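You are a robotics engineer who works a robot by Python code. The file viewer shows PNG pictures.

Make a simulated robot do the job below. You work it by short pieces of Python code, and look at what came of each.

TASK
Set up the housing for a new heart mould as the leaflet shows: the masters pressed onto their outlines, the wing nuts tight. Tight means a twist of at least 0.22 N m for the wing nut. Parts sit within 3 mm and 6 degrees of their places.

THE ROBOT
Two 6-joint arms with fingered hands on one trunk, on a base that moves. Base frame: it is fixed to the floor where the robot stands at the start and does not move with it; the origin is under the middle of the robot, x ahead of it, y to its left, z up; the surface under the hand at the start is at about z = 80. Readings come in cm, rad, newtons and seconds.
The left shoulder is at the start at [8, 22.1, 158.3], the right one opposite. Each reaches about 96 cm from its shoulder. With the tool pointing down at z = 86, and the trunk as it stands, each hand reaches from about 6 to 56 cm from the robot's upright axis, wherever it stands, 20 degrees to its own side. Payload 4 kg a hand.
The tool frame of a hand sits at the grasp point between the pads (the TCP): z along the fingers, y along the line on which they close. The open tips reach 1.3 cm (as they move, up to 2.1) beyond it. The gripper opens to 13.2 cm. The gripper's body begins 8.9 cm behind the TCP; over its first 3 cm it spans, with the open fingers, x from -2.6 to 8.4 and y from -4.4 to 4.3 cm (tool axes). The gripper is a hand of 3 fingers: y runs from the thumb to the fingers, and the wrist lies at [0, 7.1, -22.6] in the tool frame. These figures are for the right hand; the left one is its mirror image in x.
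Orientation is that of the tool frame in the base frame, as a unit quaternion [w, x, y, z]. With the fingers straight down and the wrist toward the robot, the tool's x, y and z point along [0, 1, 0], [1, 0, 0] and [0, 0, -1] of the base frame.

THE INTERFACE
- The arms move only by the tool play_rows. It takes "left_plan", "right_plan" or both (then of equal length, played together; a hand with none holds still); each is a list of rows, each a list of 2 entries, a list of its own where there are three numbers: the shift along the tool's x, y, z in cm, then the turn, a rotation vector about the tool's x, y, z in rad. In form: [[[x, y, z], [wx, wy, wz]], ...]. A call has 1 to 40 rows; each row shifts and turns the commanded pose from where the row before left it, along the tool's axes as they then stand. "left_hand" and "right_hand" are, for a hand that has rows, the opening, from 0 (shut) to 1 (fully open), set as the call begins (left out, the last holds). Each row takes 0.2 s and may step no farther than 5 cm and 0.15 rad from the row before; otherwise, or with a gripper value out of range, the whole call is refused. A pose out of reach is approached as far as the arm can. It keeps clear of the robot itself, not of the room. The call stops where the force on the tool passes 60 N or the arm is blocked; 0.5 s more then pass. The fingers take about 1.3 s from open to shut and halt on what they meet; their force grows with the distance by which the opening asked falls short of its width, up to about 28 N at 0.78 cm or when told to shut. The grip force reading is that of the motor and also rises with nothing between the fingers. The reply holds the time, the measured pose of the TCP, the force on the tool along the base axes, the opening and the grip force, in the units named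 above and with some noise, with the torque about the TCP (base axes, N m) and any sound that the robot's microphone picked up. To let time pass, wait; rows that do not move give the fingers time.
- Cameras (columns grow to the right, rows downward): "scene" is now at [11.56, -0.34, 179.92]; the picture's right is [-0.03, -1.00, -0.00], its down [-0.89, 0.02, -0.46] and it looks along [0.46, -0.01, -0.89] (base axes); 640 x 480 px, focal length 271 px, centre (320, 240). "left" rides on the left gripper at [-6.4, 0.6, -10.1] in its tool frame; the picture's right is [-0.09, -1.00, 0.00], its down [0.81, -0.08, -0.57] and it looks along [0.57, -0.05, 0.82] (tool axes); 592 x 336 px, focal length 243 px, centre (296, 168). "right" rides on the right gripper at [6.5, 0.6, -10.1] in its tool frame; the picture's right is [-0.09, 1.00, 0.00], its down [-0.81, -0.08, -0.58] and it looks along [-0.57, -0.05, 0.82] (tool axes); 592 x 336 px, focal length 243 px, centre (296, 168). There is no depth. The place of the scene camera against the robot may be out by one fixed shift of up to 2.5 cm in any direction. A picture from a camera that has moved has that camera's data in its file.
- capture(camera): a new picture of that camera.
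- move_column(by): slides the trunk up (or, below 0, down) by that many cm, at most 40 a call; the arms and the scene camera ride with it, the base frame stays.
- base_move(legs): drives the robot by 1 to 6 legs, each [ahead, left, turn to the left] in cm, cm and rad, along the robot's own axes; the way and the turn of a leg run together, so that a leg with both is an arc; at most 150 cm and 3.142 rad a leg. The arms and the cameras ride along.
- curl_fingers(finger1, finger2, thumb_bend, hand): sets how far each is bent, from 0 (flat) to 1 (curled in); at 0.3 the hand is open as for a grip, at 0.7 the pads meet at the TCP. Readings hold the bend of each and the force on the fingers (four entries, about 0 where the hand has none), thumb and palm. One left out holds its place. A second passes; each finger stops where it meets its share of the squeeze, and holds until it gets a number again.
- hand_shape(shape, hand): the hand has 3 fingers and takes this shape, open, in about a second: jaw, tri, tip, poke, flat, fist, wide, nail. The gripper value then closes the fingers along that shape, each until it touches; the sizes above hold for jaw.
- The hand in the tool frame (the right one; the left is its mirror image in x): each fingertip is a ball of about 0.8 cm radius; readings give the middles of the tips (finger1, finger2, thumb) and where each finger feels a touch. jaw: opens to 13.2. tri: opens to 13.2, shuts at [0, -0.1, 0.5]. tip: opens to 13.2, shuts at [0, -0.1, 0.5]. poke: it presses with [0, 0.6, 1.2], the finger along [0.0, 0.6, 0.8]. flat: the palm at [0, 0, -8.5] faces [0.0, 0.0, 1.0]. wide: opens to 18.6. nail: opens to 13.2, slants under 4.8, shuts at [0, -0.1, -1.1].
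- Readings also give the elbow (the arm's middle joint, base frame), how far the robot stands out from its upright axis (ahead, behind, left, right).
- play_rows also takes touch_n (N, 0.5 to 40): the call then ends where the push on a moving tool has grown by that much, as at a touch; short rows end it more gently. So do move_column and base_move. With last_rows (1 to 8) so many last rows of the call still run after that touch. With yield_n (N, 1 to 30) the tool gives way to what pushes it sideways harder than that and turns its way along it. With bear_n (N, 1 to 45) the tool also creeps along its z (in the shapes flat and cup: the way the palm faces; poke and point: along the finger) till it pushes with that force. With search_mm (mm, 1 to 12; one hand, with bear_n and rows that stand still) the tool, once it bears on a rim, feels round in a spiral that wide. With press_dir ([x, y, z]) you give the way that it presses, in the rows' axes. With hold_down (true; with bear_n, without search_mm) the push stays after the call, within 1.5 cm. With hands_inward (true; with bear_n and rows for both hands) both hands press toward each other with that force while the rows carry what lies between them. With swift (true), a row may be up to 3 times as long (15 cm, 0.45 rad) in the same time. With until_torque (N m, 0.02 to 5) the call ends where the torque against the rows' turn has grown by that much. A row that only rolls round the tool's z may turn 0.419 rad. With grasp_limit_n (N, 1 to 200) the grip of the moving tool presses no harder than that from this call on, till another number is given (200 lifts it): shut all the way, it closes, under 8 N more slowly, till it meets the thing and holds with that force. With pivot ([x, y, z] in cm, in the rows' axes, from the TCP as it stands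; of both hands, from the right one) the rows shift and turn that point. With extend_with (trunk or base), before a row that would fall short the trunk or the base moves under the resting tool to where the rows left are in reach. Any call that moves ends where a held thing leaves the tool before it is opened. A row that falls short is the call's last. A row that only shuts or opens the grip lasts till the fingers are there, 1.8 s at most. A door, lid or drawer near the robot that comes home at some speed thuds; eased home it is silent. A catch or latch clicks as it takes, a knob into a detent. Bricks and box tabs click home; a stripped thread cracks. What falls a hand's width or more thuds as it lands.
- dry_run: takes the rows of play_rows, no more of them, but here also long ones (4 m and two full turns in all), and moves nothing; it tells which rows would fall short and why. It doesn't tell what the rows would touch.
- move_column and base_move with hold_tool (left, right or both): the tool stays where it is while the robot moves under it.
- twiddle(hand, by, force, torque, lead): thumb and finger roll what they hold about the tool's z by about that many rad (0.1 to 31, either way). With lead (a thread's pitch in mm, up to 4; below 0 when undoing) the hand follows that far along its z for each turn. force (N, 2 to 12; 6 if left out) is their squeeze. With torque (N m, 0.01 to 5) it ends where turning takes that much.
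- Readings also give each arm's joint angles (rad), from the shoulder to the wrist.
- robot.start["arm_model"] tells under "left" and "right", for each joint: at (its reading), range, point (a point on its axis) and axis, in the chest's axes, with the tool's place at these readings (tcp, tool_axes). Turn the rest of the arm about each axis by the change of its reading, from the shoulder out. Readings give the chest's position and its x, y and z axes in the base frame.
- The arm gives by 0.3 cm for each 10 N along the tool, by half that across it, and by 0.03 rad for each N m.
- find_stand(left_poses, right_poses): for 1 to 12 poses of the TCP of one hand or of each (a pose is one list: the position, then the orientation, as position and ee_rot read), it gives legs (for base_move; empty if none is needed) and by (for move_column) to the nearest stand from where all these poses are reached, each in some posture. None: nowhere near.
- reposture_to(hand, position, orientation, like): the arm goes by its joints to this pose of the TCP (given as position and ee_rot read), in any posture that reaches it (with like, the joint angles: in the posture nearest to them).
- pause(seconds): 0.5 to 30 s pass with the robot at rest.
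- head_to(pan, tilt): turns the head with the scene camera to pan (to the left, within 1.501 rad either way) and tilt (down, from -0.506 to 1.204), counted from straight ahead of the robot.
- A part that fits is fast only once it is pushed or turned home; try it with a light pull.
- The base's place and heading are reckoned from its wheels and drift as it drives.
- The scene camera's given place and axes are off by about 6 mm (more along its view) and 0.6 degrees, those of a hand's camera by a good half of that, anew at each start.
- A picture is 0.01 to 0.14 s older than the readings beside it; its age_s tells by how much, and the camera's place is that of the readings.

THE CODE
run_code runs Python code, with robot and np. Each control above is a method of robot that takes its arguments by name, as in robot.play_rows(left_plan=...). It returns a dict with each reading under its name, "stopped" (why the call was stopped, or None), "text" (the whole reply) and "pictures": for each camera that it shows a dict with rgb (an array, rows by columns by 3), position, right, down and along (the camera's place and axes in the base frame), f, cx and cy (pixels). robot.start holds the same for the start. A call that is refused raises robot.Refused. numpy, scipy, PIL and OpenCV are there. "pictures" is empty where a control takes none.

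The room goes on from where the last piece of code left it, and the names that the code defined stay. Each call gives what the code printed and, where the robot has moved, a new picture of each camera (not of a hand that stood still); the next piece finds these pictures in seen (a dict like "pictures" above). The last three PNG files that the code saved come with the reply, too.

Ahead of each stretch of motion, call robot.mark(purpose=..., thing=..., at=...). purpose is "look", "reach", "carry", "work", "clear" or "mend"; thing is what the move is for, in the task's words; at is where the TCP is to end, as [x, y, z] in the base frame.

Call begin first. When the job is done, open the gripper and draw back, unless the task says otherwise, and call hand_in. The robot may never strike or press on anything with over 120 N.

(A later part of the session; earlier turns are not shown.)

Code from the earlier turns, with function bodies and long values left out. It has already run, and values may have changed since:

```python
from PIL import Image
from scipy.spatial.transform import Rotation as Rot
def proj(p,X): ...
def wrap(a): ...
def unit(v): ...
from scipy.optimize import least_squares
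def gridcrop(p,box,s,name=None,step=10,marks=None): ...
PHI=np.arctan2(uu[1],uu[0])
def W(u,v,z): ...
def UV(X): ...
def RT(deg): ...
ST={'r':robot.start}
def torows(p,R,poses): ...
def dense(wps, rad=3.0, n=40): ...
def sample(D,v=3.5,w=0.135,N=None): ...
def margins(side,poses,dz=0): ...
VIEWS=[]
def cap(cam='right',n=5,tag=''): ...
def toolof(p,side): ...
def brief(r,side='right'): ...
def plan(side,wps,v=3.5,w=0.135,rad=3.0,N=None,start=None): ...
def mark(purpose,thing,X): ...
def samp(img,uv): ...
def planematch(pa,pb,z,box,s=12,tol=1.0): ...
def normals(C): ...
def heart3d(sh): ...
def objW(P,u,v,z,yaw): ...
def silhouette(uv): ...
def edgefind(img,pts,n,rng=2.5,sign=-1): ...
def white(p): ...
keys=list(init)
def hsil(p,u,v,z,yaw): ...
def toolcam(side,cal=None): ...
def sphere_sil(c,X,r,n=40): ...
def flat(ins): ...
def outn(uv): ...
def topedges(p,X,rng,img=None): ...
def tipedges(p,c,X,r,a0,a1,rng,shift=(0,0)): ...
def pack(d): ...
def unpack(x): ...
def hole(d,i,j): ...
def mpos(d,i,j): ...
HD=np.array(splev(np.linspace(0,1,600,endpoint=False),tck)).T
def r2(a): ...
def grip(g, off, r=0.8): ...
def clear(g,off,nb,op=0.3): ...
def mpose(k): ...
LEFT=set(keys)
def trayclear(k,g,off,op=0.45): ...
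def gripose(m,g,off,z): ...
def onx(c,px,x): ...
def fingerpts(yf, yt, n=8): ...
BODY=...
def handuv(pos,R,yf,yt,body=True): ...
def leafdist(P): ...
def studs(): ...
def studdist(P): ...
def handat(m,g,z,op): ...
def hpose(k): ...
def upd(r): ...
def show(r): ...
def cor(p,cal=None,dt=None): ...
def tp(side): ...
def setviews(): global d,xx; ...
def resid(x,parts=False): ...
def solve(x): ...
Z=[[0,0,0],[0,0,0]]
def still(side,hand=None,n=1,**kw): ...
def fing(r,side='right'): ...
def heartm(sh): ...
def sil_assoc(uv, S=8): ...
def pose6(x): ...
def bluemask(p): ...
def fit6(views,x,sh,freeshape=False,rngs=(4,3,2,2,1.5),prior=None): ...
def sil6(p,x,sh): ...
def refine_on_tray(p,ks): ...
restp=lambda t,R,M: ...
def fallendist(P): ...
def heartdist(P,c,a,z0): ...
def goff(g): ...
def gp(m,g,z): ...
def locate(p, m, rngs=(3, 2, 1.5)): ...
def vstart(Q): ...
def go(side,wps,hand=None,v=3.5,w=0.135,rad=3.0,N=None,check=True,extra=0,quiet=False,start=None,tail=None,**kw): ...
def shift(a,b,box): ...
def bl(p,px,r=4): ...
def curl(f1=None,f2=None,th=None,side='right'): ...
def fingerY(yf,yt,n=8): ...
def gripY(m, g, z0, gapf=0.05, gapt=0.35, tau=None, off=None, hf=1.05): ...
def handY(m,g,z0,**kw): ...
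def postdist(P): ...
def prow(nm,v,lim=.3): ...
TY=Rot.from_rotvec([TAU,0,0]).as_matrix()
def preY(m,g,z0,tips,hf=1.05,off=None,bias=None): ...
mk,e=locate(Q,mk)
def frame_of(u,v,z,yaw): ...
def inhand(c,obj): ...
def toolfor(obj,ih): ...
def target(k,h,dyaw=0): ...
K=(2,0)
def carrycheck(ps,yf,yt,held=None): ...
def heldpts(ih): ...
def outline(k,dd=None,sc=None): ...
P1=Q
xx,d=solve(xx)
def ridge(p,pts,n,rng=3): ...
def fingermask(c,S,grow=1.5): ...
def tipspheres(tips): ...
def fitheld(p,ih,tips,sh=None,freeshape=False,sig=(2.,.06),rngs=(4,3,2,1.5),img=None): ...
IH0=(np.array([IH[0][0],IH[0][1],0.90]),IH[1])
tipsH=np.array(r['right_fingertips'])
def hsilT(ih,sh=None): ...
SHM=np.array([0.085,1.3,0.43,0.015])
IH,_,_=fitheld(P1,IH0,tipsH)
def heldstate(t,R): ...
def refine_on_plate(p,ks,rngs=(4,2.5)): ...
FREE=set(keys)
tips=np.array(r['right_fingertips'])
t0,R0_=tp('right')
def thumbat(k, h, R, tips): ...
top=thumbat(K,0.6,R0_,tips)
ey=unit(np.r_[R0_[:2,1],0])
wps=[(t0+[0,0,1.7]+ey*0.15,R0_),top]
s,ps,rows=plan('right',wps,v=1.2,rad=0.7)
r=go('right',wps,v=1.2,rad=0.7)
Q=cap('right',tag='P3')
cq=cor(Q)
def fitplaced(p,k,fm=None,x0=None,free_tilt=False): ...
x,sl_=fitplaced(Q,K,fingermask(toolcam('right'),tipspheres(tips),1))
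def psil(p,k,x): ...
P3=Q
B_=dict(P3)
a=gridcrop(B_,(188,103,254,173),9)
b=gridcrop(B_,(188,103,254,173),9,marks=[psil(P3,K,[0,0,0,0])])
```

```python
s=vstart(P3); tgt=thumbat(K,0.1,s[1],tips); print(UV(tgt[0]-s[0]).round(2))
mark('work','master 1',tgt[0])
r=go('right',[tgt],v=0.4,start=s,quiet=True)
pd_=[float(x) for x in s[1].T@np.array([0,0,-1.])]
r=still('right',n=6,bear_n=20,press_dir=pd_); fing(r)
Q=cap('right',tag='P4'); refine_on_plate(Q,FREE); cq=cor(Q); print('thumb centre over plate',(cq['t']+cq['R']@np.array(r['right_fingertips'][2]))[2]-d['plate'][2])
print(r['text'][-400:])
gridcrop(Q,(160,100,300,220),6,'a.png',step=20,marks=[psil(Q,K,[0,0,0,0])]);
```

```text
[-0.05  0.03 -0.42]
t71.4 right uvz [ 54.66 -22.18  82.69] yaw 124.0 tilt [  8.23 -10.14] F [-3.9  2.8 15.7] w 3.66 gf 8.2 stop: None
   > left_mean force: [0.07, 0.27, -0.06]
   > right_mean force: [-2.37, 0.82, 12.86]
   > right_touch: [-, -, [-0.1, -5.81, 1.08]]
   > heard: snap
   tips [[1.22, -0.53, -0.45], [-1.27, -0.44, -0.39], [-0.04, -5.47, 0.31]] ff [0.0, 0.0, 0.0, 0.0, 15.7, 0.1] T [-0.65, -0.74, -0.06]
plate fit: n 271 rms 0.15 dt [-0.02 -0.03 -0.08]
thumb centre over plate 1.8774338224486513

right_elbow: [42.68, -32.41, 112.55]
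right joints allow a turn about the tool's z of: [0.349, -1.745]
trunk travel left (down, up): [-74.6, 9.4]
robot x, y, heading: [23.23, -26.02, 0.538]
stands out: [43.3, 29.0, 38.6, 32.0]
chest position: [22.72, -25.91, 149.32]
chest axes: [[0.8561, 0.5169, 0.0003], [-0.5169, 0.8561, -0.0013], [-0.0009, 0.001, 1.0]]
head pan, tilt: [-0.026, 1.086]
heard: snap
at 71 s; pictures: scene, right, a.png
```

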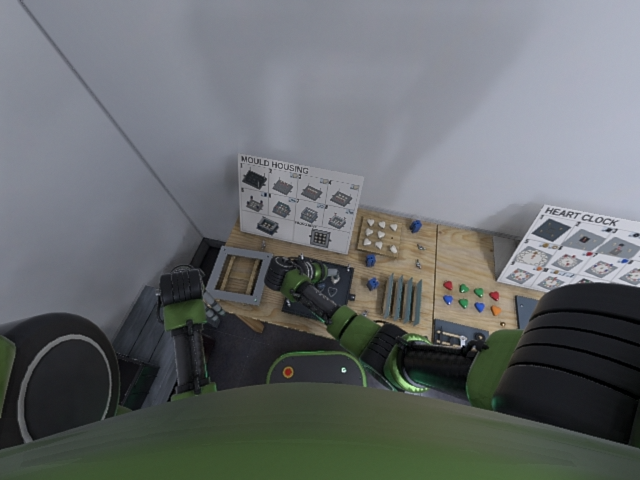

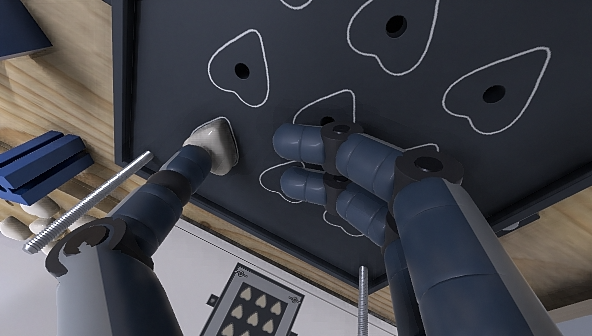

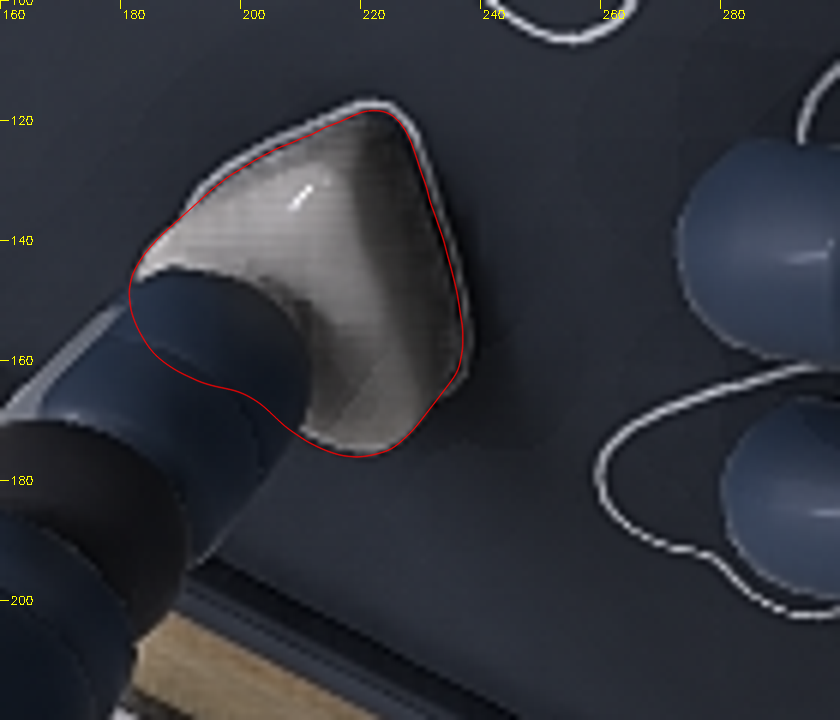

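```python
ZTRAY=d['tray'][2]-1.05; print(ZTRAY)
def fingerY(yf,yt,n=8):
    out=[]
    def chain(x,js):
        for a,b in zip(js[:-1],js[1:]):
            for t in np.linspace(0,1,n): out.append([x]+list(np.array(a)*(1-t)+np.array(b)*t))
    for x,y in zip((1.2,-1.2),np.broadcast_to(yf,2)):
        e=y+0.4
        chain(x,[(y,-.42+1.0*e,.8),(1.45+e*.9,-1.5+.4*e,.9),(3.3+.6*e,-4.4,1.05),(2.4,-9,1.1),(1.5,-12.5,1.1)])
    e=yt+4.09
    chain(0,[(yt,.4,.8),(-4.9+.8*e,-1.45,.85),(-5.85+.3*e,-4.9,1.15),(-3.5,-9,1.15),(-2,-12.7,1.15)])
    out.append([0,yt-.6,.8,.35])
    return np.array(out)
def span_needed(g,gapt=0.3):
    o=grip(g,goff(g))[0]; return (o[0][0]+o[1][0])/2-o[2][0]+gapt
def thumb_bend_for(g,gapt=0.3): return 0.455+(4.68-span_needed(g,gapt))/15.5
def pregrasp(m,g,tips,z0=None,h=0.96,gapf=0.0,off=None,quiet=False):
    z0=ZTRAY if z0 is None else z0; off=goff(g) if off is None else off
    o,ex,ey=grip(g,off); ym=(o[0][0]+o[1][0])/2
    fm=np.r_[0,tips[:2,1:].mean(0)]; dv=tips[2]-fm; tau=np.arctan2(dv[2],-dv[1])
    R=RT(g+np.degrees(m[2]))@Rot.from_rotvec([tau,0,0]).as_matrix()
    cf=m[:2]+r2(m[2])@(ey*(ym+gapf)-ex*off); pos=W(cf[0],cf[1],z0+h)-R@fm
    if not quiet: print('lean %.1f thumb gap %.2f'%(np.degrees(tau),np.hypot(dv[1],dv[2])-(ym+gapf-o[2][0])),'dy wanted %.2f is %.2f'%(o[0][0]-o[1][0],tips[0,1]-tips[1,1]))
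    return pos,R
def nominal_tips(g,gapt=0.3): return np.array([[1.2,-.4,-.42],[-1.2,-.4,-.42],[0,-.4-np.sqrt(span_needed(g,gapt)**2-.8**2),.38]])
def room(k,g,m=None,gapt=0.3):
    m=mpose(k) if m is None else m; tp_=nominal_tips(g,gapt); pos,R=pregrasp(m,g,tp_,quiet=True); S=np.vstack([fingerY(tp_[:2,1],tp_[2,1]),BODY]); P=np.c_[UV(pos+S[:,:3]@R.T),S[:,3]]
    o={j:round(float(heartdist(P[P[:,2]<85],mpose(j)[:2],mpose(j)[2],ZTRAY)),2) for j in LEFT if j!=k and j!=(0,0)}
    o['post']=round(float(postdist(P)),2); o['leaf']=round(float(min(leafdist(P+[0,0,dz,0]) for dz in (0,2,4))),2); o['fallen']=round(float(fallendist(P)),2)
    return {a:b for a,b in o.items() if b<1.0},margins('right',[(pos,R)])
for g in (175,180,185,190): print(g,room((0,2),g),[round(float(a[0]),2) for a in grip(g,goff(g))[0]],round(thumb_bend_for(g),3))
k=(0,2); g=180; tp_=nominal_tips(g); P=pregrasp(mpose(k),g,tp_)
t0,R0_=tp('right')
wps=[(np.r_[t0[:2],91.2],RT(135)@TY),(W(68,-33.5,91.2),P[1]),(P[0]+[0,0,5],P[1]),(P[0]+[0,0,2.3],P[1])]
s,ps,rows=plan('right',wps,rad=[2,4,2]); print(carrycheck(ps,-.4,-5.05),margins('right',ps))
```

```text
81.55174482716838
175 ({}, [0.8]) [1.6, 1.61, -2.0] 0.505
180 ({}, [0.87]) [1.59, 1.59, -1.89] 0.513
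185 ({(1, 2): 0.74}, [0.95]) [1.61, 1.6, -2.0] 0.505
190 ({(1, 2): 0.44}, [1.02]) [1.64, 1.59, -2.1] 0.498
lean 12.2 thumb gap 0.30 dy wanted -0.00 is 0.00
[1.9 2.5 1.9] [0.15, 0.14, 0.14, 0.22, 0.31, 0.4, 0.5, 0.6, 0.69, 0.76, 0.81, 0.83]
at 71 s; pictures: none, as the robot has not moved
```

```python
def lookpick(k,g,m=None,others=None,name='a.png',setcurl=True):
    global tips,mk,Q
    if setcurl: r=curl(0.776,0.776,thumb_bend_for(g))
    tips=np.array(ST['r']['right_fingertips'])
    Q=cap('right',tag='T%d'%len(VIEWS)); m=mpose(k) if m is None else m
    cq=cor(Q); fm=fingermask(toolcam('right'),fingerY(tips[:2,1],tips[2,1],12),2); obs=[]
    Q['dt']=np.zeros(3); mk=np.array(m,float)
    # this master's pose and the view's shift together; the tray holes are known, the turns of the others as measured
    js=[j for j in LEFT if j!=k and j!=(0,0)] if others is None else others
    y=np.r_[0,0,0,mk]
    for rng in (3,2,1.5):
        cq=cor(Q,dt=y[:3]); F=flat(d['tray'][5]); obs=[]
        for j in [k]+js:
            mm=y[3:] if j==k else mpose(j); X=objW(F,mm[0],mm[1],d['tray'][2],mm[2]); n,e,w=topedges(cq,X,rng); w=w*((samp(fm,e)+samp(fm,e-2*n))<.2); obs.append((j,X,n,e,w))
        def f(y):
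            cq=cor(Q,dt=y[:3]); return np.concatenate([((proj(cq,objW(F,y[3],y[4],d['tray'][2],y[5]) if j==k else X)-e)*n).sum(1)*w*(.5 if j==k else .2) for j,X,n,e,w in obs]+[y[:3]/.06*.3,(y[3:5]-m[:2])/.08*.3])
        o=least_squares(f,y,loss='soft_l1',f_scale=.3); y=o.x
    Q['dt']=y[:3]; mk=y[3:]; cq=cor(Q)
    print('dt',y[:3].round(2),'master off',(mk[:2]-m[:2]).round(2),'turn %.1f (was %.1f)'%(np.degrees(mk[2]),np.degrees(m[2])),'n',[int((a[4]>0).sum()) for a in obs])
    if name: gridcrop(Q,(170,80,370,230),4,name,step=20,marks=[proj(cq,objW(F,mk[0],mk[1],d['tray'][2],mk[2]))]+[proj(cq,a[1]) for a in obs[1:]])
mark('reach','master 2',P[0])
r=go('right',wps,rad=[2,4,2])
lookpick(k,g)
```

```text
t74.4 right uvz [ 72.93 -33.9   83.01] yaw 147.2 tilt [ 8.9  -5.25] F [-0.7  0.4  4. ] w 3.55 gf 2.4 stop: None
   > right_touch: [-, [-0.78, -0.96, 0.27], -]
t75.6 right uvz [ 72.95 -33.9   82.98] yaw 147.2 tilt [ 8.93 -5.24] F [-1.5  0.2  3.9] w 2.42 gf 2.1 stop: None
   > left_mean force: [-0.02, 0.01, 0.06]
   > right_mean force: [-1.5, 0.64, 4.09]
   > right_touch: [-, [-0.74, -1.09, 0.27], -]
   tips [[1.18, -0.44, -0.42], [-1.22, -0.62, -0.65], [0.02, -4.01, 0.48]] ff [0.0, 4.0, 0.1, 0.0, 0.0, 0.0] T [0.01, -0.05, 0.01]
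   bend [0.77, 0.78, 0.51]
dt [-0.03  0.06 -0.2 ] master off [ 0.1  -0.04] turn -33.9 (was -32.9) n [44, 72, 21, 72, 72, 72, 0]
at 76 s; pictures: scene, right, a.png
```

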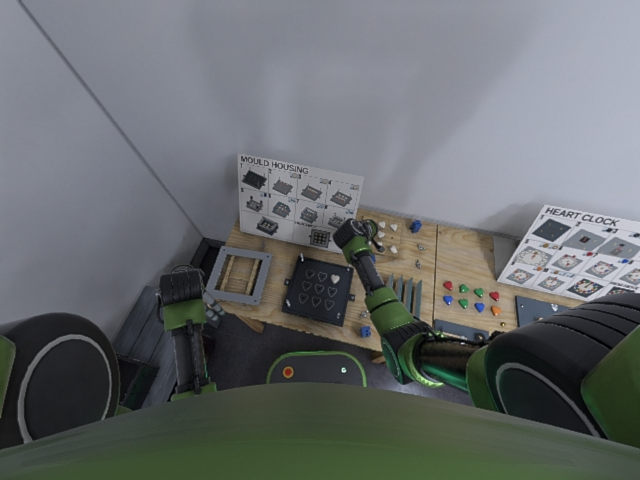

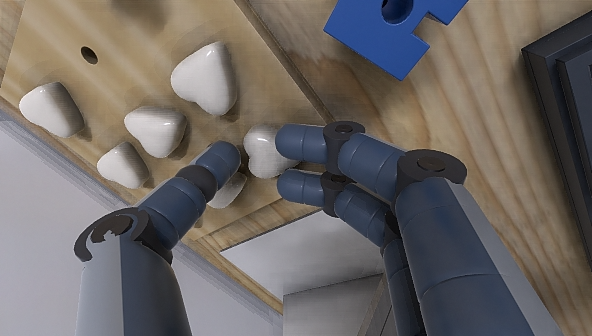

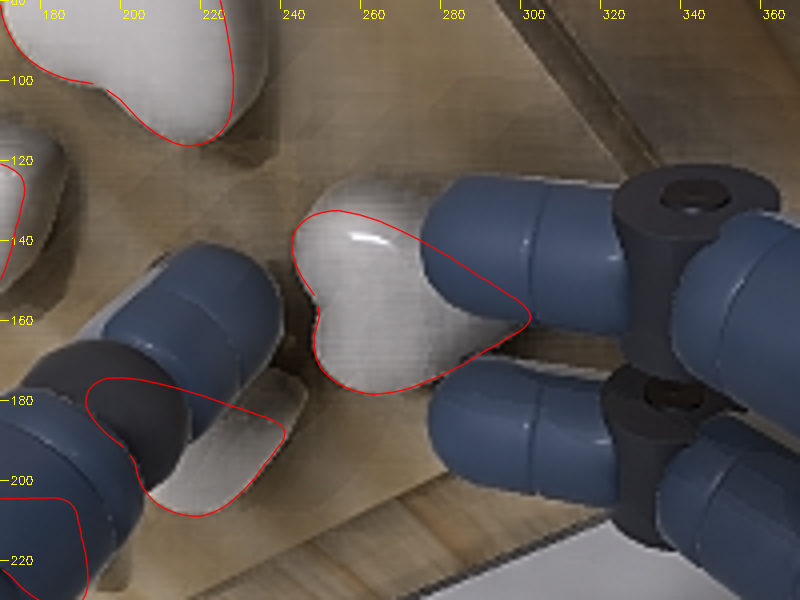

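```python
cq=cor(Q); print(UV(cq['t']).round(2))
def tomaster(c,p,m,z0): X=UV(c['t']+c['R']@np.array(p)); return np.r_[(X[:2]-m[:2])@r2(m[2]),X[2]-z0].round(2)
for p_ in ([-0.74,-1.09,0.27],[-0.78,-0.96,0.27],*tips): print(p_,tomaster(cq,p_,mk,ZTRAY))
print([ (round(u_,1),round(float(np.abs(HD[np.abs(HD[:,0]-u_)<.03,1]).max()),2)) for u_ in np.arange(-1.6,.7,.2)])
P=pregrasp(mk,g,nominal_tips(g)); print(UV(P[0]-cq['t']).round(2),cq['R'].T@(P[0]-cq['t']))
```

```text
[ 72.94 -33.84  82.77]
[-0.74, -1.09, 0.27] [-0.73  0.57  1.16]
[-0.78, -0.96, 0.27] [-0.86  0.61  1.14]
[ 1.18 -0.44 -0.42] [-1.45 -1.37  1.71]
[-1.22 -0.62 -0.65] [-1.37  1.03  1.98]
[ 0.02 -4.01  0.48] [ 2.19 -0.13  1.47]
[(np.float64(-1.6), 0.23), (np.float64(-1.4), 0.37), (np.float64(-1.2), 0.52), (np.float64(-1.0), 0.66), (np.float64(-0.8), 0.81), (np.float64(-0.6), 0.94), (np.float64(-0.4), 1.06), (np.float64(-0.2), 1.16), (np.float64(-0.0), 1.27), (np.float64(0.2), 1.34), (np.float64(0.4), 1.38), (np.float64(0.6), 1.4)]
lean 12.2 thumb gap 0.30 dy wanted -0.00 is 0.00
[ 0.06  0.19 -0.76] [-0.1877031   0.19284524  0.73614328]
at 76 s; pictures: none, as the robot has not moved
```

```python
ey=unit(np.r_[P[1][:2,1],0])
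s=vstart(Q); s=(s[0]-[0,0,.12],s[1])
r=go('right',[(P[0]+[0,0,1.25]+ey*.4,P[1])],v=0.5,w=.03,start=s); fing(r)
lookpick(k,g,m=mk,setcurl=False); P=pregrasp(mk,g,tips,gapf=.05); print(UV(P[0]-cor(Q)['t']).round(2))
```

```text
t76.8 right uvz [ 72.76 -33.52  83.51] yaw 146.1 tilt [10.17 -6.63] F [ 0.1  0.2 -0.6] w 2.42 gf 0.1 stop: None
   tips [[1.18, -0.44, -0.42], [-1.25, -0.32, -0.46], [0.02, -4.01, 0.48]] ff [0.0, 0.0, 0.1, 0.0, 0.0, 0.0] T [0.01, 0.0, 0.01]
dt [ 0.01  0.08 -0.16] master off [-0.03 -0.01] turn -34.6 (was -33.9) n [45, 72, 18, 72, 72, 72, 0]
lean 14.2 thumb gap 0.21 dy wanted -0.00 is -0.12
[ 0.18 -0.17 -1.36]
at 77 s; pictures: scene, right, a.png
```

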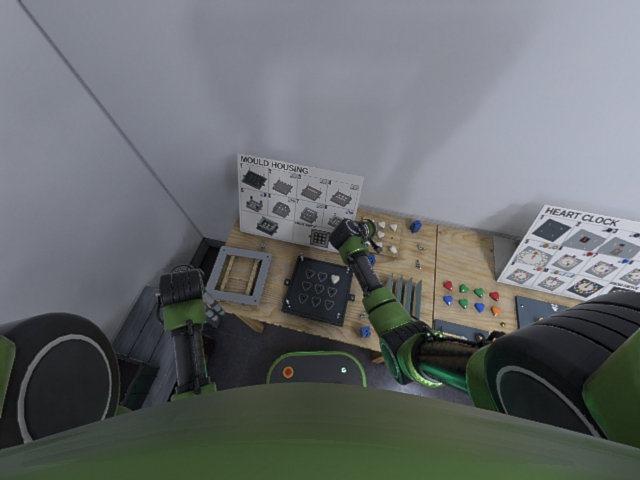

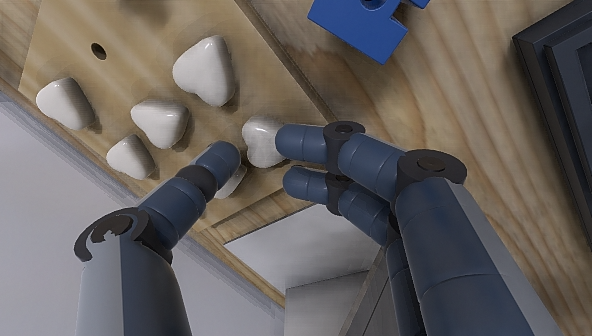

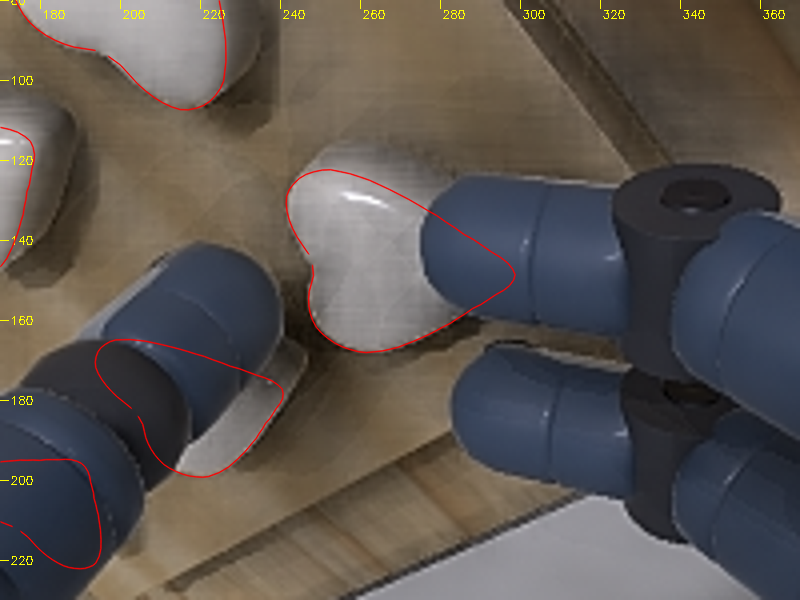

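```python
def smooth(tips):
    t=np.array(tips,float); t[:,0]=[1.2,-1.2,0]; t[2,2]=0.39; return t
def descend_close(g,close_f=0.797,slant=0.3,h=0.98,gapf=.05,thumb_extra=0.06):
    global Qg,tipsH,IH0
    P=pregrasp(mk,g,smooth(tips),gapf=gapf,h=h); ey=unit(np.r_[P[1][:2,1],0]); s=vstart(Q)
    wps=[(P[0]+[0,0,.9]+ey*slant,P[1]),P]
    r=go('right',wps,v=0.45,w=.04,rad=0,start=s,touch_n=4.0)
    r=curl(close_f,close_f,r['right_bend'][2]+thumb_extra); tipsH=np.array(r['right_fingertips'])
    Qg=cap('right',tag='G%d'%len(VIEWS)); cg=cor(Qg)
    # seat in the hand as planned (the arm is trusted for this short move)
    IH0=inhand(dict(t=P[0],R=cg['R']),frame_of(mk[0],mk[1],ZTRAY,mk[2]))
    tch=r.get('right_touch')
    if tch is not None: print('   contacts in master frame',[None if p is None else ((np.array(p)-IH0[0])@IH0[1]).round(2).tolist() for p in tch])
    return r
r=descend_close(g)
gridcrop(Qg,(200,105,330,215),5,'a.png',step=20,marks=[hsilT(IH0)]);
```

```text
lean 12.9 thumb gap 0.19 dy wanted -0.00 is -0.12
t78.2 right uvz [ 72.98 -33.61  82.21] yaw 145.3 tilt [10.51 -7.52] F [0.4 0.1 0.4] w 2.43 gf 0.1 stop: None
t79.2 right uvz [ 72.99 -33.6   82.21] yaw 145.3 tilt [10.53 -7.48] F [ 0.1 -0.3  0.2] w 2.12 gf 8.8 stop: None
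   > left_mean force: [0.01, 0.16, -0.07]
   > right_mean force: [0.08, -0.07, 0.15]
   > right_touch: [[0.64, -0.78, 0.29], [-0.69, -0.73, 0.3], [0.03, -3.11, 0.28]]
   tips [[1.19, -0.44, -0.48], [-1.18, -0.46, -0.46], [-0.01, -3.67, 0.45]] ff [4.8, 4.9, 0.0, 0.1, 8.7, 0.1] T [0.0, -0.04, 0.01]
   bend [0.77, 0.77, 0.53]
   contacts in master frame [[-1.09, -0.64, 0.36], [-1.14, 0.69, 0.34], [1.18, -0.04, 0.89]]
at 79 s; pictures: scene, right, a.png
```

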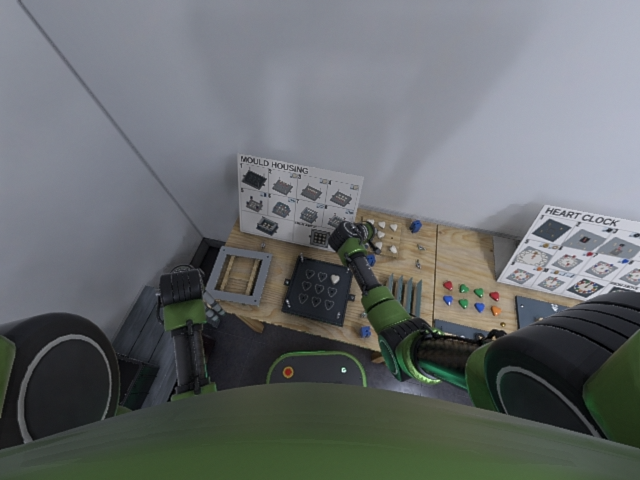

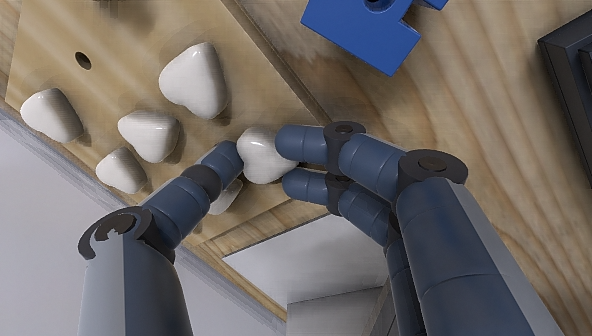

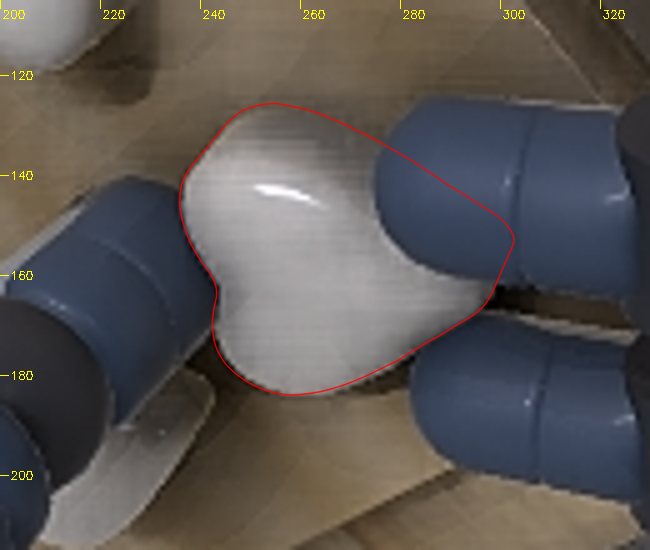

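```python
p0,R0_=tp('right'); mark('carry','master 2',p0+[0,0,2.2])
r=go('right',[(p0+[0,0,2.0],R0_)],v=0.6,extra=1); fing(r)
Qd=cap('right',tag='L%d'%len(VIEWS))
a=gridcrop(Qg,(200,105,330,215),4.5,step=20,marks=[hsilT(IH0)]); b=gridcrop(Qd,(200,105,330,215),4.5,step=20,marks=[hsilT(IH0)])
Image.fromarray(np.hstack([a,b])).save('a.png')
```

```text
t80.6 right uvz [ 72.91 -33.8   84.15] yaw 145.2 tilt [10.3  -7.57] F [0.3 0.2 0.2] w 2.13 gf 9.1 stop: None
   > right_touch: [[0.72, -0.78, 0.32], [-0.67, -0.7, 0.29], [0.03, -2.97, 0.37]]
   tips [[1.18, -0.41, -0.47], [-1.17, -0.31, -0.44], [-0.01, -3.67, 0.45]] ff [5.1, 5.1, 0.1, 0.0, 8.2, 0.1] T [0.04, -0.02, 0.01]
at 81 s; pictures: scene, right, a.png
```

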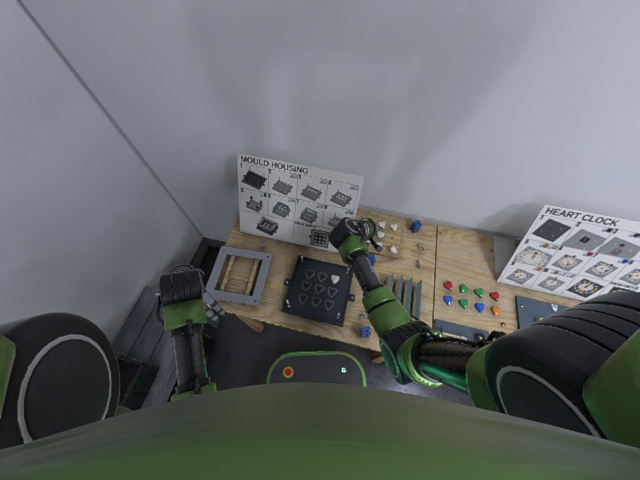

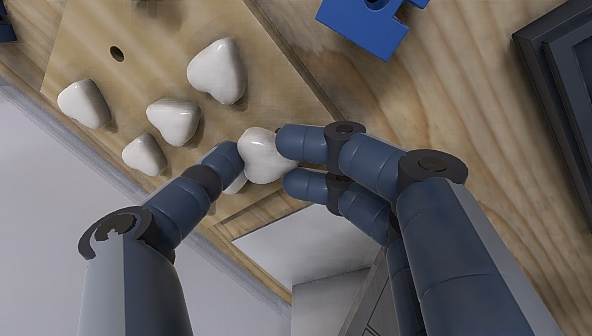

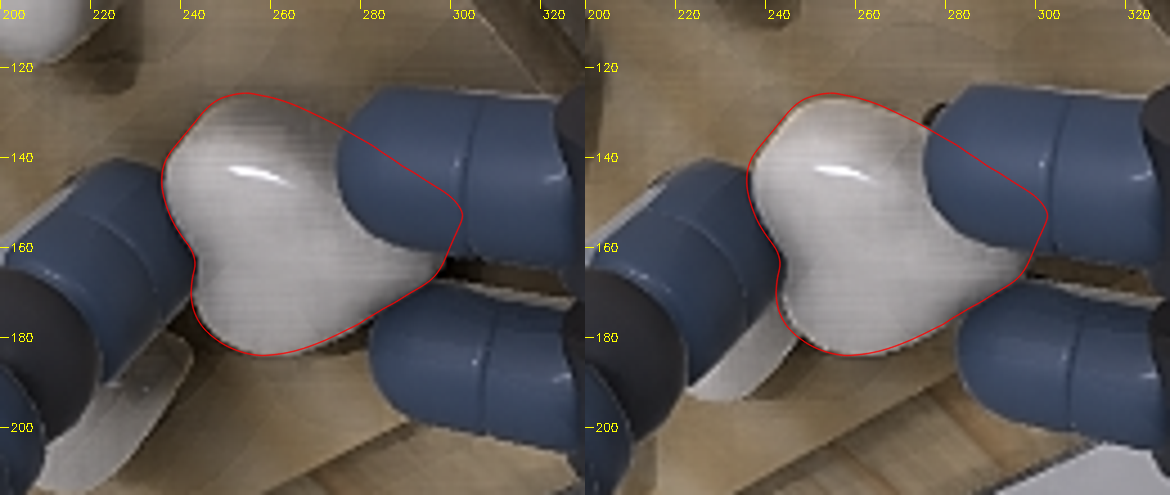

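```python
LEFT.discard(k); IH=IH0; K=(2,1)
def pathcheck(ps,S):
    out=[]
    for (pa,Ra),(pb,Rb) in zip(ps[:-1],ps[1:]):
        for t in (0.25,.5,.75,1):
            p=pa*(1-t)+pb*t; R=Ra@Rot.from_rotvec(Rot.from_matrix(Ra.T@Rb).as_rotvec()*t).as_matrix()
            P=np.c_[UV(p+S[:,:3]@R.T),S[:,3]]; out.append([studdist(P),postdist(P),leafdist(P)])
    return np.min(out,0)
def slerpR(Ra,Rb,t): return Ra@Rot.from_rotvec(Rot.from_matrix(Ra.T@Rb).as_rotvec()*t).as_matrix()
def autopath(s,e,S,need=(0.9,1.0,1.4),up0=1.0,verbose=True):
    # lowest short path from s to e that keeps clear
    c0=np.minimum(pathcheck([s,s],S),pathcheck([e,e],S)); need=np.minimum(need,c0-0.1); cands=[]
    dv=e[0]-s[0]; dv[2]=0; L=np.linalg.norm(dv); dh=dv/L; nl=np.array([-dh[1],dh[0],0])
    for H in (87,88,89,90,91,92):
        for a,b in ((0,0),(.2,0),(0,.2),(.2,.2),(.35,.35)):
            for side in (0,3,-3,6,-6):
                for rl in (0,.5):
                    A_=s[0]+dv*a; A_[2]=max(H-(1 if a==0 else 0),s[0][2]); M=s[0]+dv*.5+nl*side; M[2]=max(H,s[0][2]); B_=e[0]-dv*b; B_[2]=max(H-(1 if b==0 else 0),e[0][2]+.5)
                    wps=[(A_,slerpR(s[1],e[1],a*(1-rl))),(M,slerpR(s[1],e[1],.5)),(B_,slerpR(s[1],e[1],1-b*(1-rl) if rl==0 else .85)),e]
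                    pts=[s[0]]+[w[0] for w in wps]; cands.append((sum(np.linalg.norm(q-p) for p,q in zip(pts[:-1],pts[1:]))+rl*.1,wps))
    cands.sort(key=lambda t:t[0])
    for L_,wps in cands:
        ps=[s]+sample(dense([s]+wps,[2.5,5,2.5],n=12),3.0,.135); cl=pathcheck(ps,S)
        if (cl>=need).all() and min(margins('right',ps))>0.04:
            if verbose: print('path %.0f cm, rows %d, clear'%(L_,len(ps)-1),cl.round(1),[UV(w[0]).round(1).tolist() for w in wps])
            return wps
    raise Exception('no path')
def handS(tips,ih=None): 
    return np.vstack([fingerY(tips[:2,1],tips[2,1],5),BODY]+([heldpts(ih)] if ih is not None else []))
s=tp('right'); wps=autopath(s,target(K,3.0),handS(tipsH,IH))
mark('carry','master 2',target(K,0)[0])
r=go('right',wps,v=3.0,rad=[2.5,5,2.5]); fing(r)
def lookplace(name='a.png'):
    global Q,IH
    Q=cap('right',tag='P%d'%len(VIEWS)); refine_on_plate(Q,FREE); tH=np.array(ST['r']['right_fingertips'])
    IH,_,_=fitheld(Q,IH0,tH,rngs=(3,2,1.5)); print(heldstate(*vstart(Q))); cq=cor(Q)
    gridcrop(Q,(200,80,330,215),5,name,step=20,marks=[proj(cq,hole(d,*K)),hsilT(IH)])
lookplace()
```

```text
path 23 cm, rows 10, clear [1.1 2.3 1.9] [[66.8, -29.7, 89.0], [64.2, -27.9, 89.0], [61.6, -26.2, 89.0], [55.5, -22.1, 85.1]]
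t83.1 right uvz [ 55.41 -22.02  85.1 ] yaw 181.0 tilt [12.91  0.29] F [-0.6 -0.8  0.1] w 2.1 gf 10.2 stop: None
   > right_touch: [[0.73, -0.76, 0.33], [-0.78, -0.76, 0.43], [-0.05, -3.02, 0.33]]
   tips [[1.18, -0.41, -0.47], [-1.17, -0.31, -0.44], [-0.01, -3.67, 0.45]] ff [5.9, 6.0, 0.2, 0.0, 7.9, 0.1] T [-0.01, 0.01, 0.0]
plate fit: n 254 rms 0.16 dt [-0.02  0.   -0.06]
held: shift [-0.05  0.02 -0.02] rot [-1.5 -0.   2.1] rms 0.19 n 52  peg in tool [-0.03 -1.71  0.89]
('off', array([-0.17,  0.1 ]), 'h 2.88', 'yaw 2.2', 'tilt', array([-0.1,  1.3]))
at 83 s; pictures: scene, right, a.png
```

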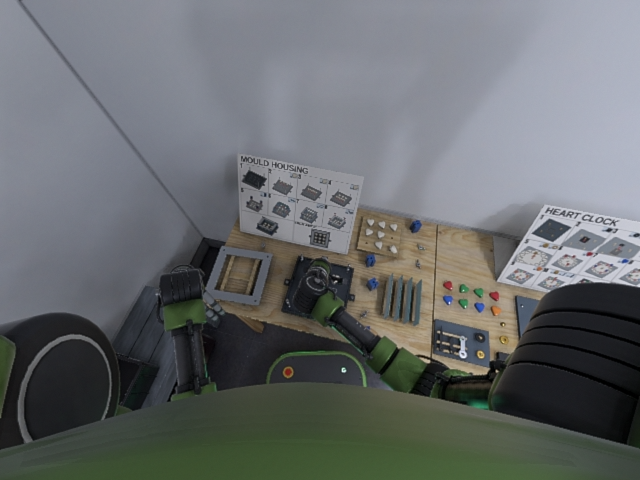

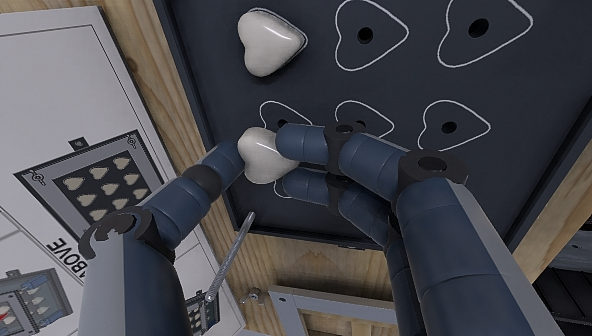

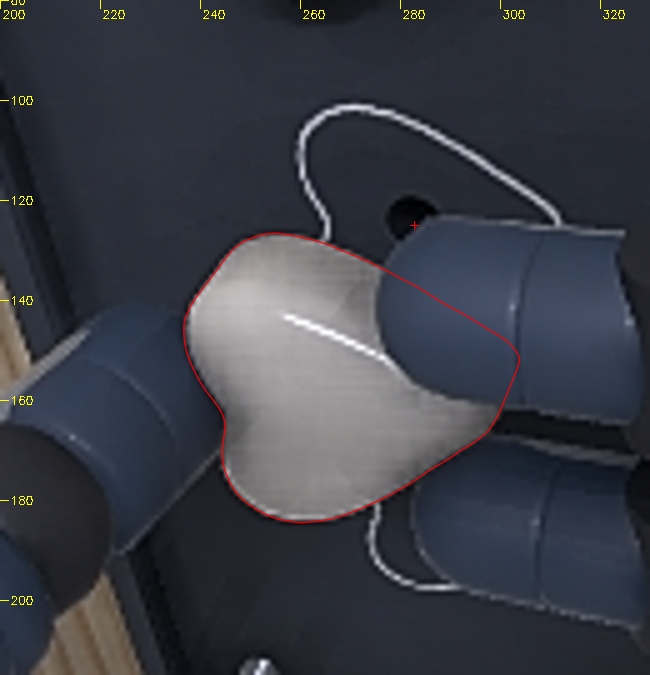

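```python
Pv=Q
def insert(name='a.png'):
    global Q
    r=go('right',[target(K,1.8),target(K,1.15)],v=0.6,w=.04,rad=0,start=vstart(Q),tail=([0,0,-1.3],0.16),touch_n=3.0); fing(r)
    Q=cap('right',tag='P%d'%len(VIEWS)); refine_on_plate(Q,FREE-{K}); print(heldstate(*vstart(Q))); cq=cor(Q)
    B_=dict(Q); B_['rgb']=np.clip((Q['rgb']/255.)**.7*300-30,0,255).astype(np.uint8)
    a=gridcrop(B_,(215,112,315,200),6,step=20); b=gridcrop(Pv,(225,0,325,88),6,step=20,marks=[psil(Pv,j,[0,0,0,0]) for j in keys if j not in FREE])
    Image.fromarray(np.hstack([a,b])).save(name); return r
r=insert()
```

```text
t86.1 right uvz [ 55.64 -22.01  82.25] yaw 178.6 tilt [13.26  0.93] F [0.7 0.2 2.3] w 2.07 gf 10.3 stop: None
   > right_touch: [[0.74, -0.82, 0.29], [-0.62, -0.73, 0.33], [0.02, -2.98, 0.3]]
   tips [[1.18, -0.41, -0.47], [-1.17, -0.31, -0.44], [-0.01, -3.67, 0.45]] ff [6.3, 6.0, 0.0, 0.0, 8.7, 0.0] T [-0.02, -0.03, 0.01]
plate fit: n 210 rms 0.22 dt [-0.11  0.02 -0.11]
('off', array([-0.02,  0.08]), 'h -0.02', 'yaw 0.1', 'tilt', array([-0.4,  0.1]))
at 86 s; pictures: scene, right, a.png
```

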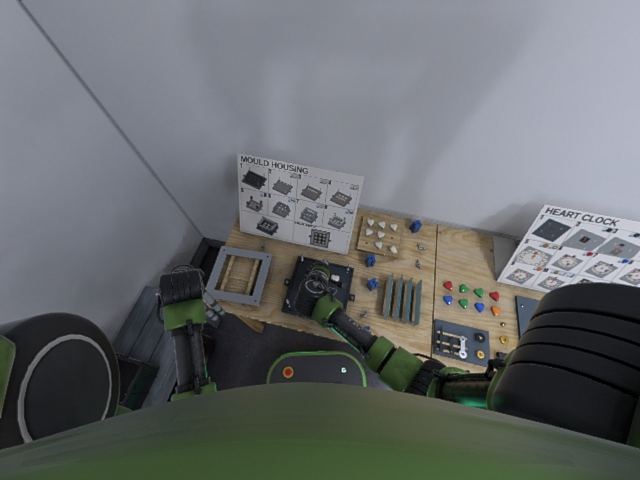

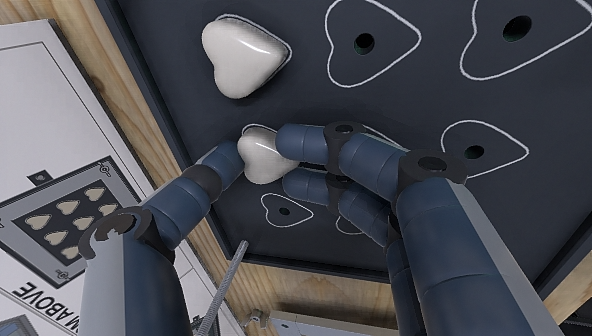

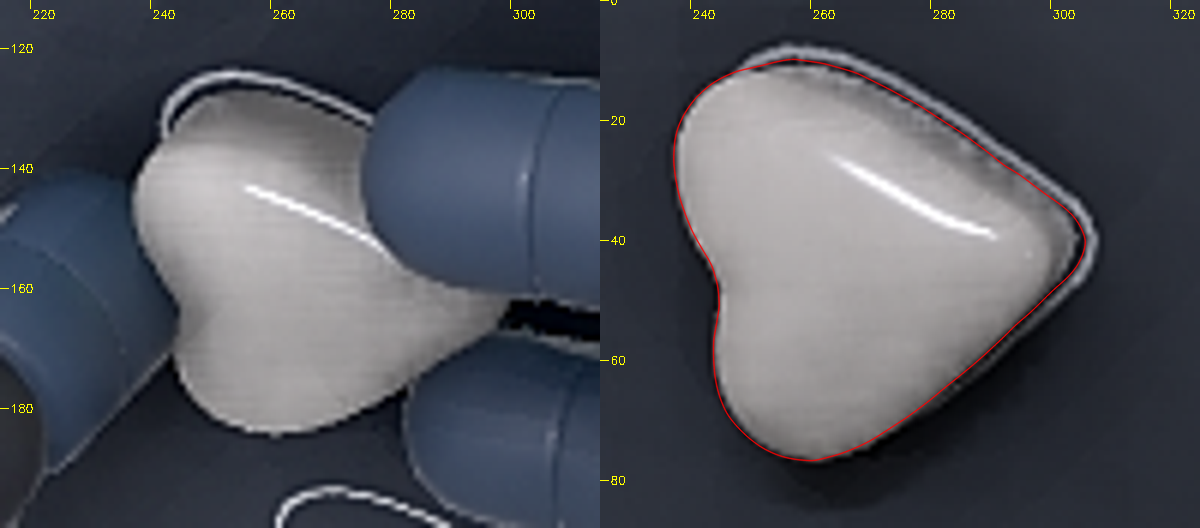

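```python
RCMD=tp('right')[1]; pd_=[float(x) for x in RCMD.T@np.array([0,0,-1.])]
mark('work','master 2',tp('right')[0])
r=still('right',n=5,bear_n=16,press_dir=pd_); fing(r)
Q=cap('right',tag='P%d'%len(VIEWS)); refine_on_plate(Q,FREE-{K}); print(heldstate(*vstart(Q)))
gridcrop(Q,(215,112,315,200),6,'a.png',step=20,marks=[psil(Q,K,[0,0,0,0])]);
```

```text
t87.3 right uvz [ 55.64 -21.95  81.93] yaw 178.4 tilt [13.82  0.98] F [-1.5 -4.4 14.2] w 2.16 gf 14.2 stop: None
   > left_mean force: [0.13, 0.11, 0.08]
   > right_mean force: [0.1, -2.63, 9.84]
   > right_touch: [[0.7, -0.95, 0.12], [-0.74, -0.83, 0.18], [0.22, -3.54, 0.56]]
   > heard: snap
   tips [[1.21, -0.49, -0.7], [-1.23, -0.34, -0.47], [0.02, -3.76, 0.44]] ff [9.4, 5.9, 0.0, 0.1, 13.2, 0.0] T [0.03, -0.3, -0.04]
plate fit: n 210 rms 0.30 dt [-0.12 -0.04 -0.08]
('off', array([-0.03,  0.09]), 'h -0.29', 'yaw -0.1', 'tilt', array([-1. ,  0.1]))
at 87 s; pictures: scene, a.png
```

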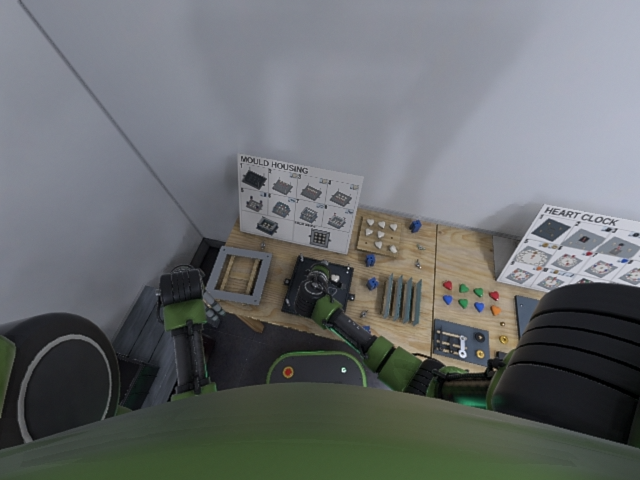

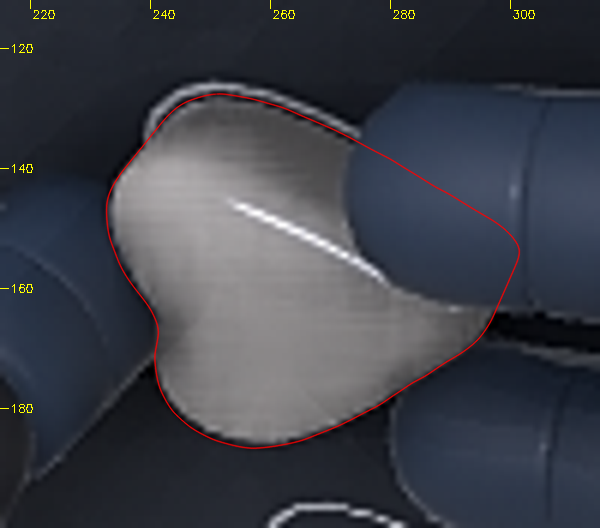

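```python
def shiftW(side,vec,n=1,R=None,extra=0,**kw):
    R=tp(side)[1] if R is None else R
    r=upd(robot.play_rows(**{side+'_plan':[[[float(x) for x in R.T@np.array(vec)/n],[0,0,0]]]*n+[Z]*extra},**kw)); brief(r,side); return r
r=shiftW('right',[0,0,1.0],n=3,R=RCMD,extra=2); fing(r)
Q=cap('right',tag='P%d'%len(VIEWS)); refine_on_plate(Q,FREE-{K}); print(heldstate(*vstart(Q)))
gridcrop(Q,(215,112,315,200),6,'a.png',step=20,marks=[psil(Q,K,[0,0,0,0])]);
```

```text
t88.4 right uvz [ 55.71 -21.97  82.08] yaw 178.6 tilt [12.72  0.58] F [ 0.5  1.3 -3. ] w 2.16 gf 8.5 stop: None
   > left_mean force: [-0.51, 0.15, 0.41]
   > right_mean force: [0.05, 1.54, -1.98]
   > right_touch: [[0.73, -0.76, 0.3], [-0.66, -0.72, 0.35], [0.01, -3.13, 0.3]]
   tips [[1.2, -0.39, -0.45], [-1.2, -0.36, -0.41], [0.05, -3.65, 0.26]] ff [5.0, 5.7, 0.0, 0.0, 4.7, 0.1] T [-0.01, 0.09, 0.03]
plate fit: n 215 rms 0.27 dt [-0.1  -0.02 -0.03]
('off', array([0.05, 0.08]), 'h -0.13', 'yaw -0.0', 'tilt', array([0.1, 0.5]))
at 88 s; pictures: scene, a.png
```

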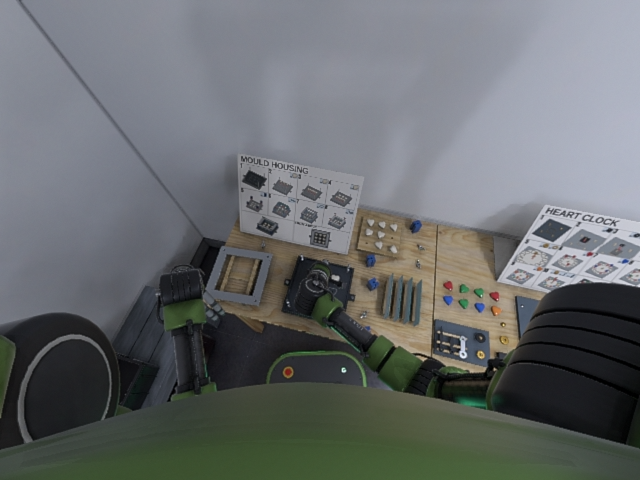

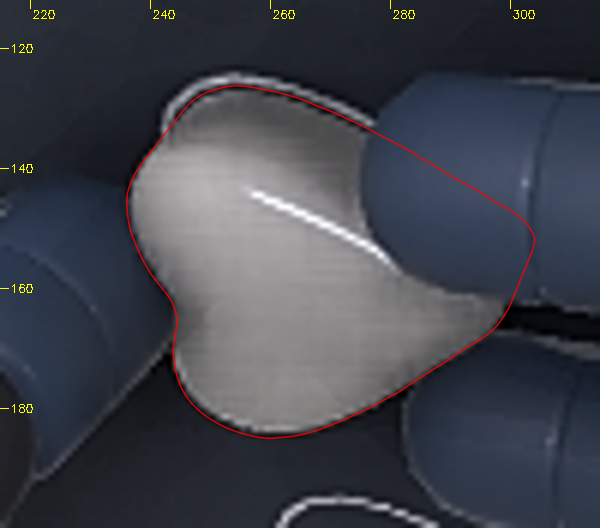

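```python
FREE.discard(K)
k=(1,2)
for g in (165,170,175,180): print(g,room(k,g),[round(float(a[0]),2) for a in grip(g,goff(g))[0]],round(thumb_bend_for(g),3))
mark('clear','master 2',tp('right')[0]+[0,0,2])
r=curl(0.772,0.772,0.50)
```

```text
165 ({(2, 2): 0.68, 'leaf': 0.47}, [0.93]) [1.81, 1.61, -2.17] 0.487
170 ({(2, 2): 0.49}, [1.01]) [1.59, 1.64, -2.1] 0.498
175 ({(2, 2): 0.26}, [1.08]) [1.6, 1.61, -2.0] 0.505
180 ({(2, 2): 0.09}, [1.07]) [1.59, 1.59, -1.89] 0.513
t89.3 right uvz [ 55.63 -21.97  82.36] yaw 178.6 tilt [12.94  0.6 ] F [-2.6  0.5  1.4] w 2.43 gf 2.4 stop: None
   > left_mean force: [0.24, 0.14, 0.02]
   > right_mean force: [-1.19, 0.71, -0.76]
   > right_touch: [[0.62, -0.82, 0.43], [-0.73, -0.68, 0.4], -]
   tips [[1.19, -0.47, -0.32], [-1.14, -0.3, -0.31], [0.07, -4.24, 0.32]] ff [2.4, 2.0, 0.0, 0.0, 0.1, 0.0] T [0.01, 0.0, -0.01]
   bend [0.77, 0.77, 0.49]
at 89 s; pictures: scene
```

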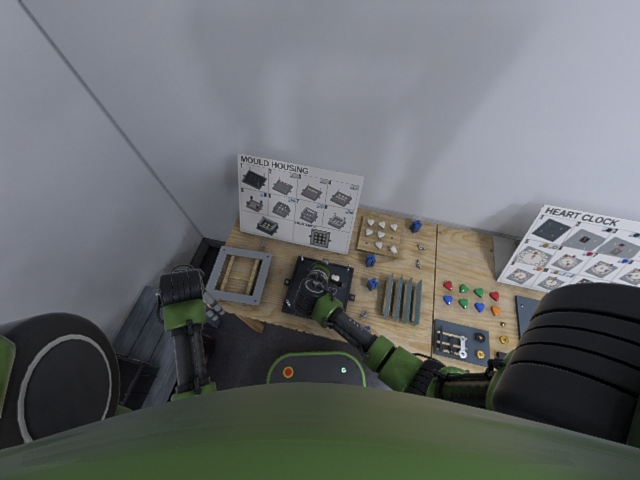

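```python
def leave_and_go(e,tipsN,thing,dy=0.3,start=None,need=(0.9,1.0,1.4)):
    s=start or tp('right'); ey=unit(np.r_[s[1][:2,1],0]); a=(s[0]+ey*dy+[0,0,.5],s[1]); b=(s[0]+ey*dy+[0,0,2.2],s[1])
    wps=autopath(b,e,handS(tipsN),need); mark('reach',thing,e[0]-[0,0,2.3])
    s0,ps,rows=plan('right',wps,v=3.0,rad=[2.5,5,2.5],start=b)
    rows=torows(*s,[a,b])+rows
    t=robot.dry_run(right_plan=rows)['text']
    if 'every row is in reach' not in t: print(t); raise Exception('reach')
    r=upd(robot.play_rows(right_plan=rows)); brief(r); return r
g=172; tips=smooth(r['right_fingertips']); P=pregrasp(mpose(k),g,nominal_tips(g)); ey=unit(np.r_[P[1][:2,1],0])
r=leave_and_go((P[0]+[0,0,2.3]+ey*.3,P[1]),tips,'master 3'); fing(r)
lookpick(k,g,setcurl=False); P=pregrasp(mk,g,smooth(tips),gapf=.05); print(UV(P[0]-cor(Q)['t']).round(2))
```

```text
lean 11.6 thumb gap 0.30 dy wanted -0.03 is 0.00
path 32 cm, rows 12, clear [2.5 5.3 1.2] [[59.7, -24.3, 90.0], [66.1, -27.8, 90.0], [77.0, -33.7, 89.0], [77.0, -33.7, 84.3]]
t90.3 right uvz [ 55.29 -22.03  83.  ] yaw 178.4 tilt [12.82  0.67] F [-1.6  0.1 -0.6] w 2.27 gf 0.0 stop: stopped in row 3 (right hand): the held thing left the tool; the commanded pose is now the measured one
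   > stopped in row 3 (right hand): the held thing left the tool; the commanded pose is now the measured one
   tips [[1.27, -0.64, -0.37], [-1.21, -0.4, -0.31], [-0.09, -4.24, 0.48]] ff [0.0, 0.0, 0.0, 0.0, 0.0, 0.0] T [-0.05, 0.0, 0.01]
dt [0. 0. 0.] master off [0. 0.] turn -18.0 (was -18.0) n [0, 0, 0, 0, 0, 0]
lean 11.1 thumb gap 0.07 dy wanted -0.03 is -0.24
[ 21.77 -11.73  -0.92]
at 90 s; pictures: scene, right, a.png
```

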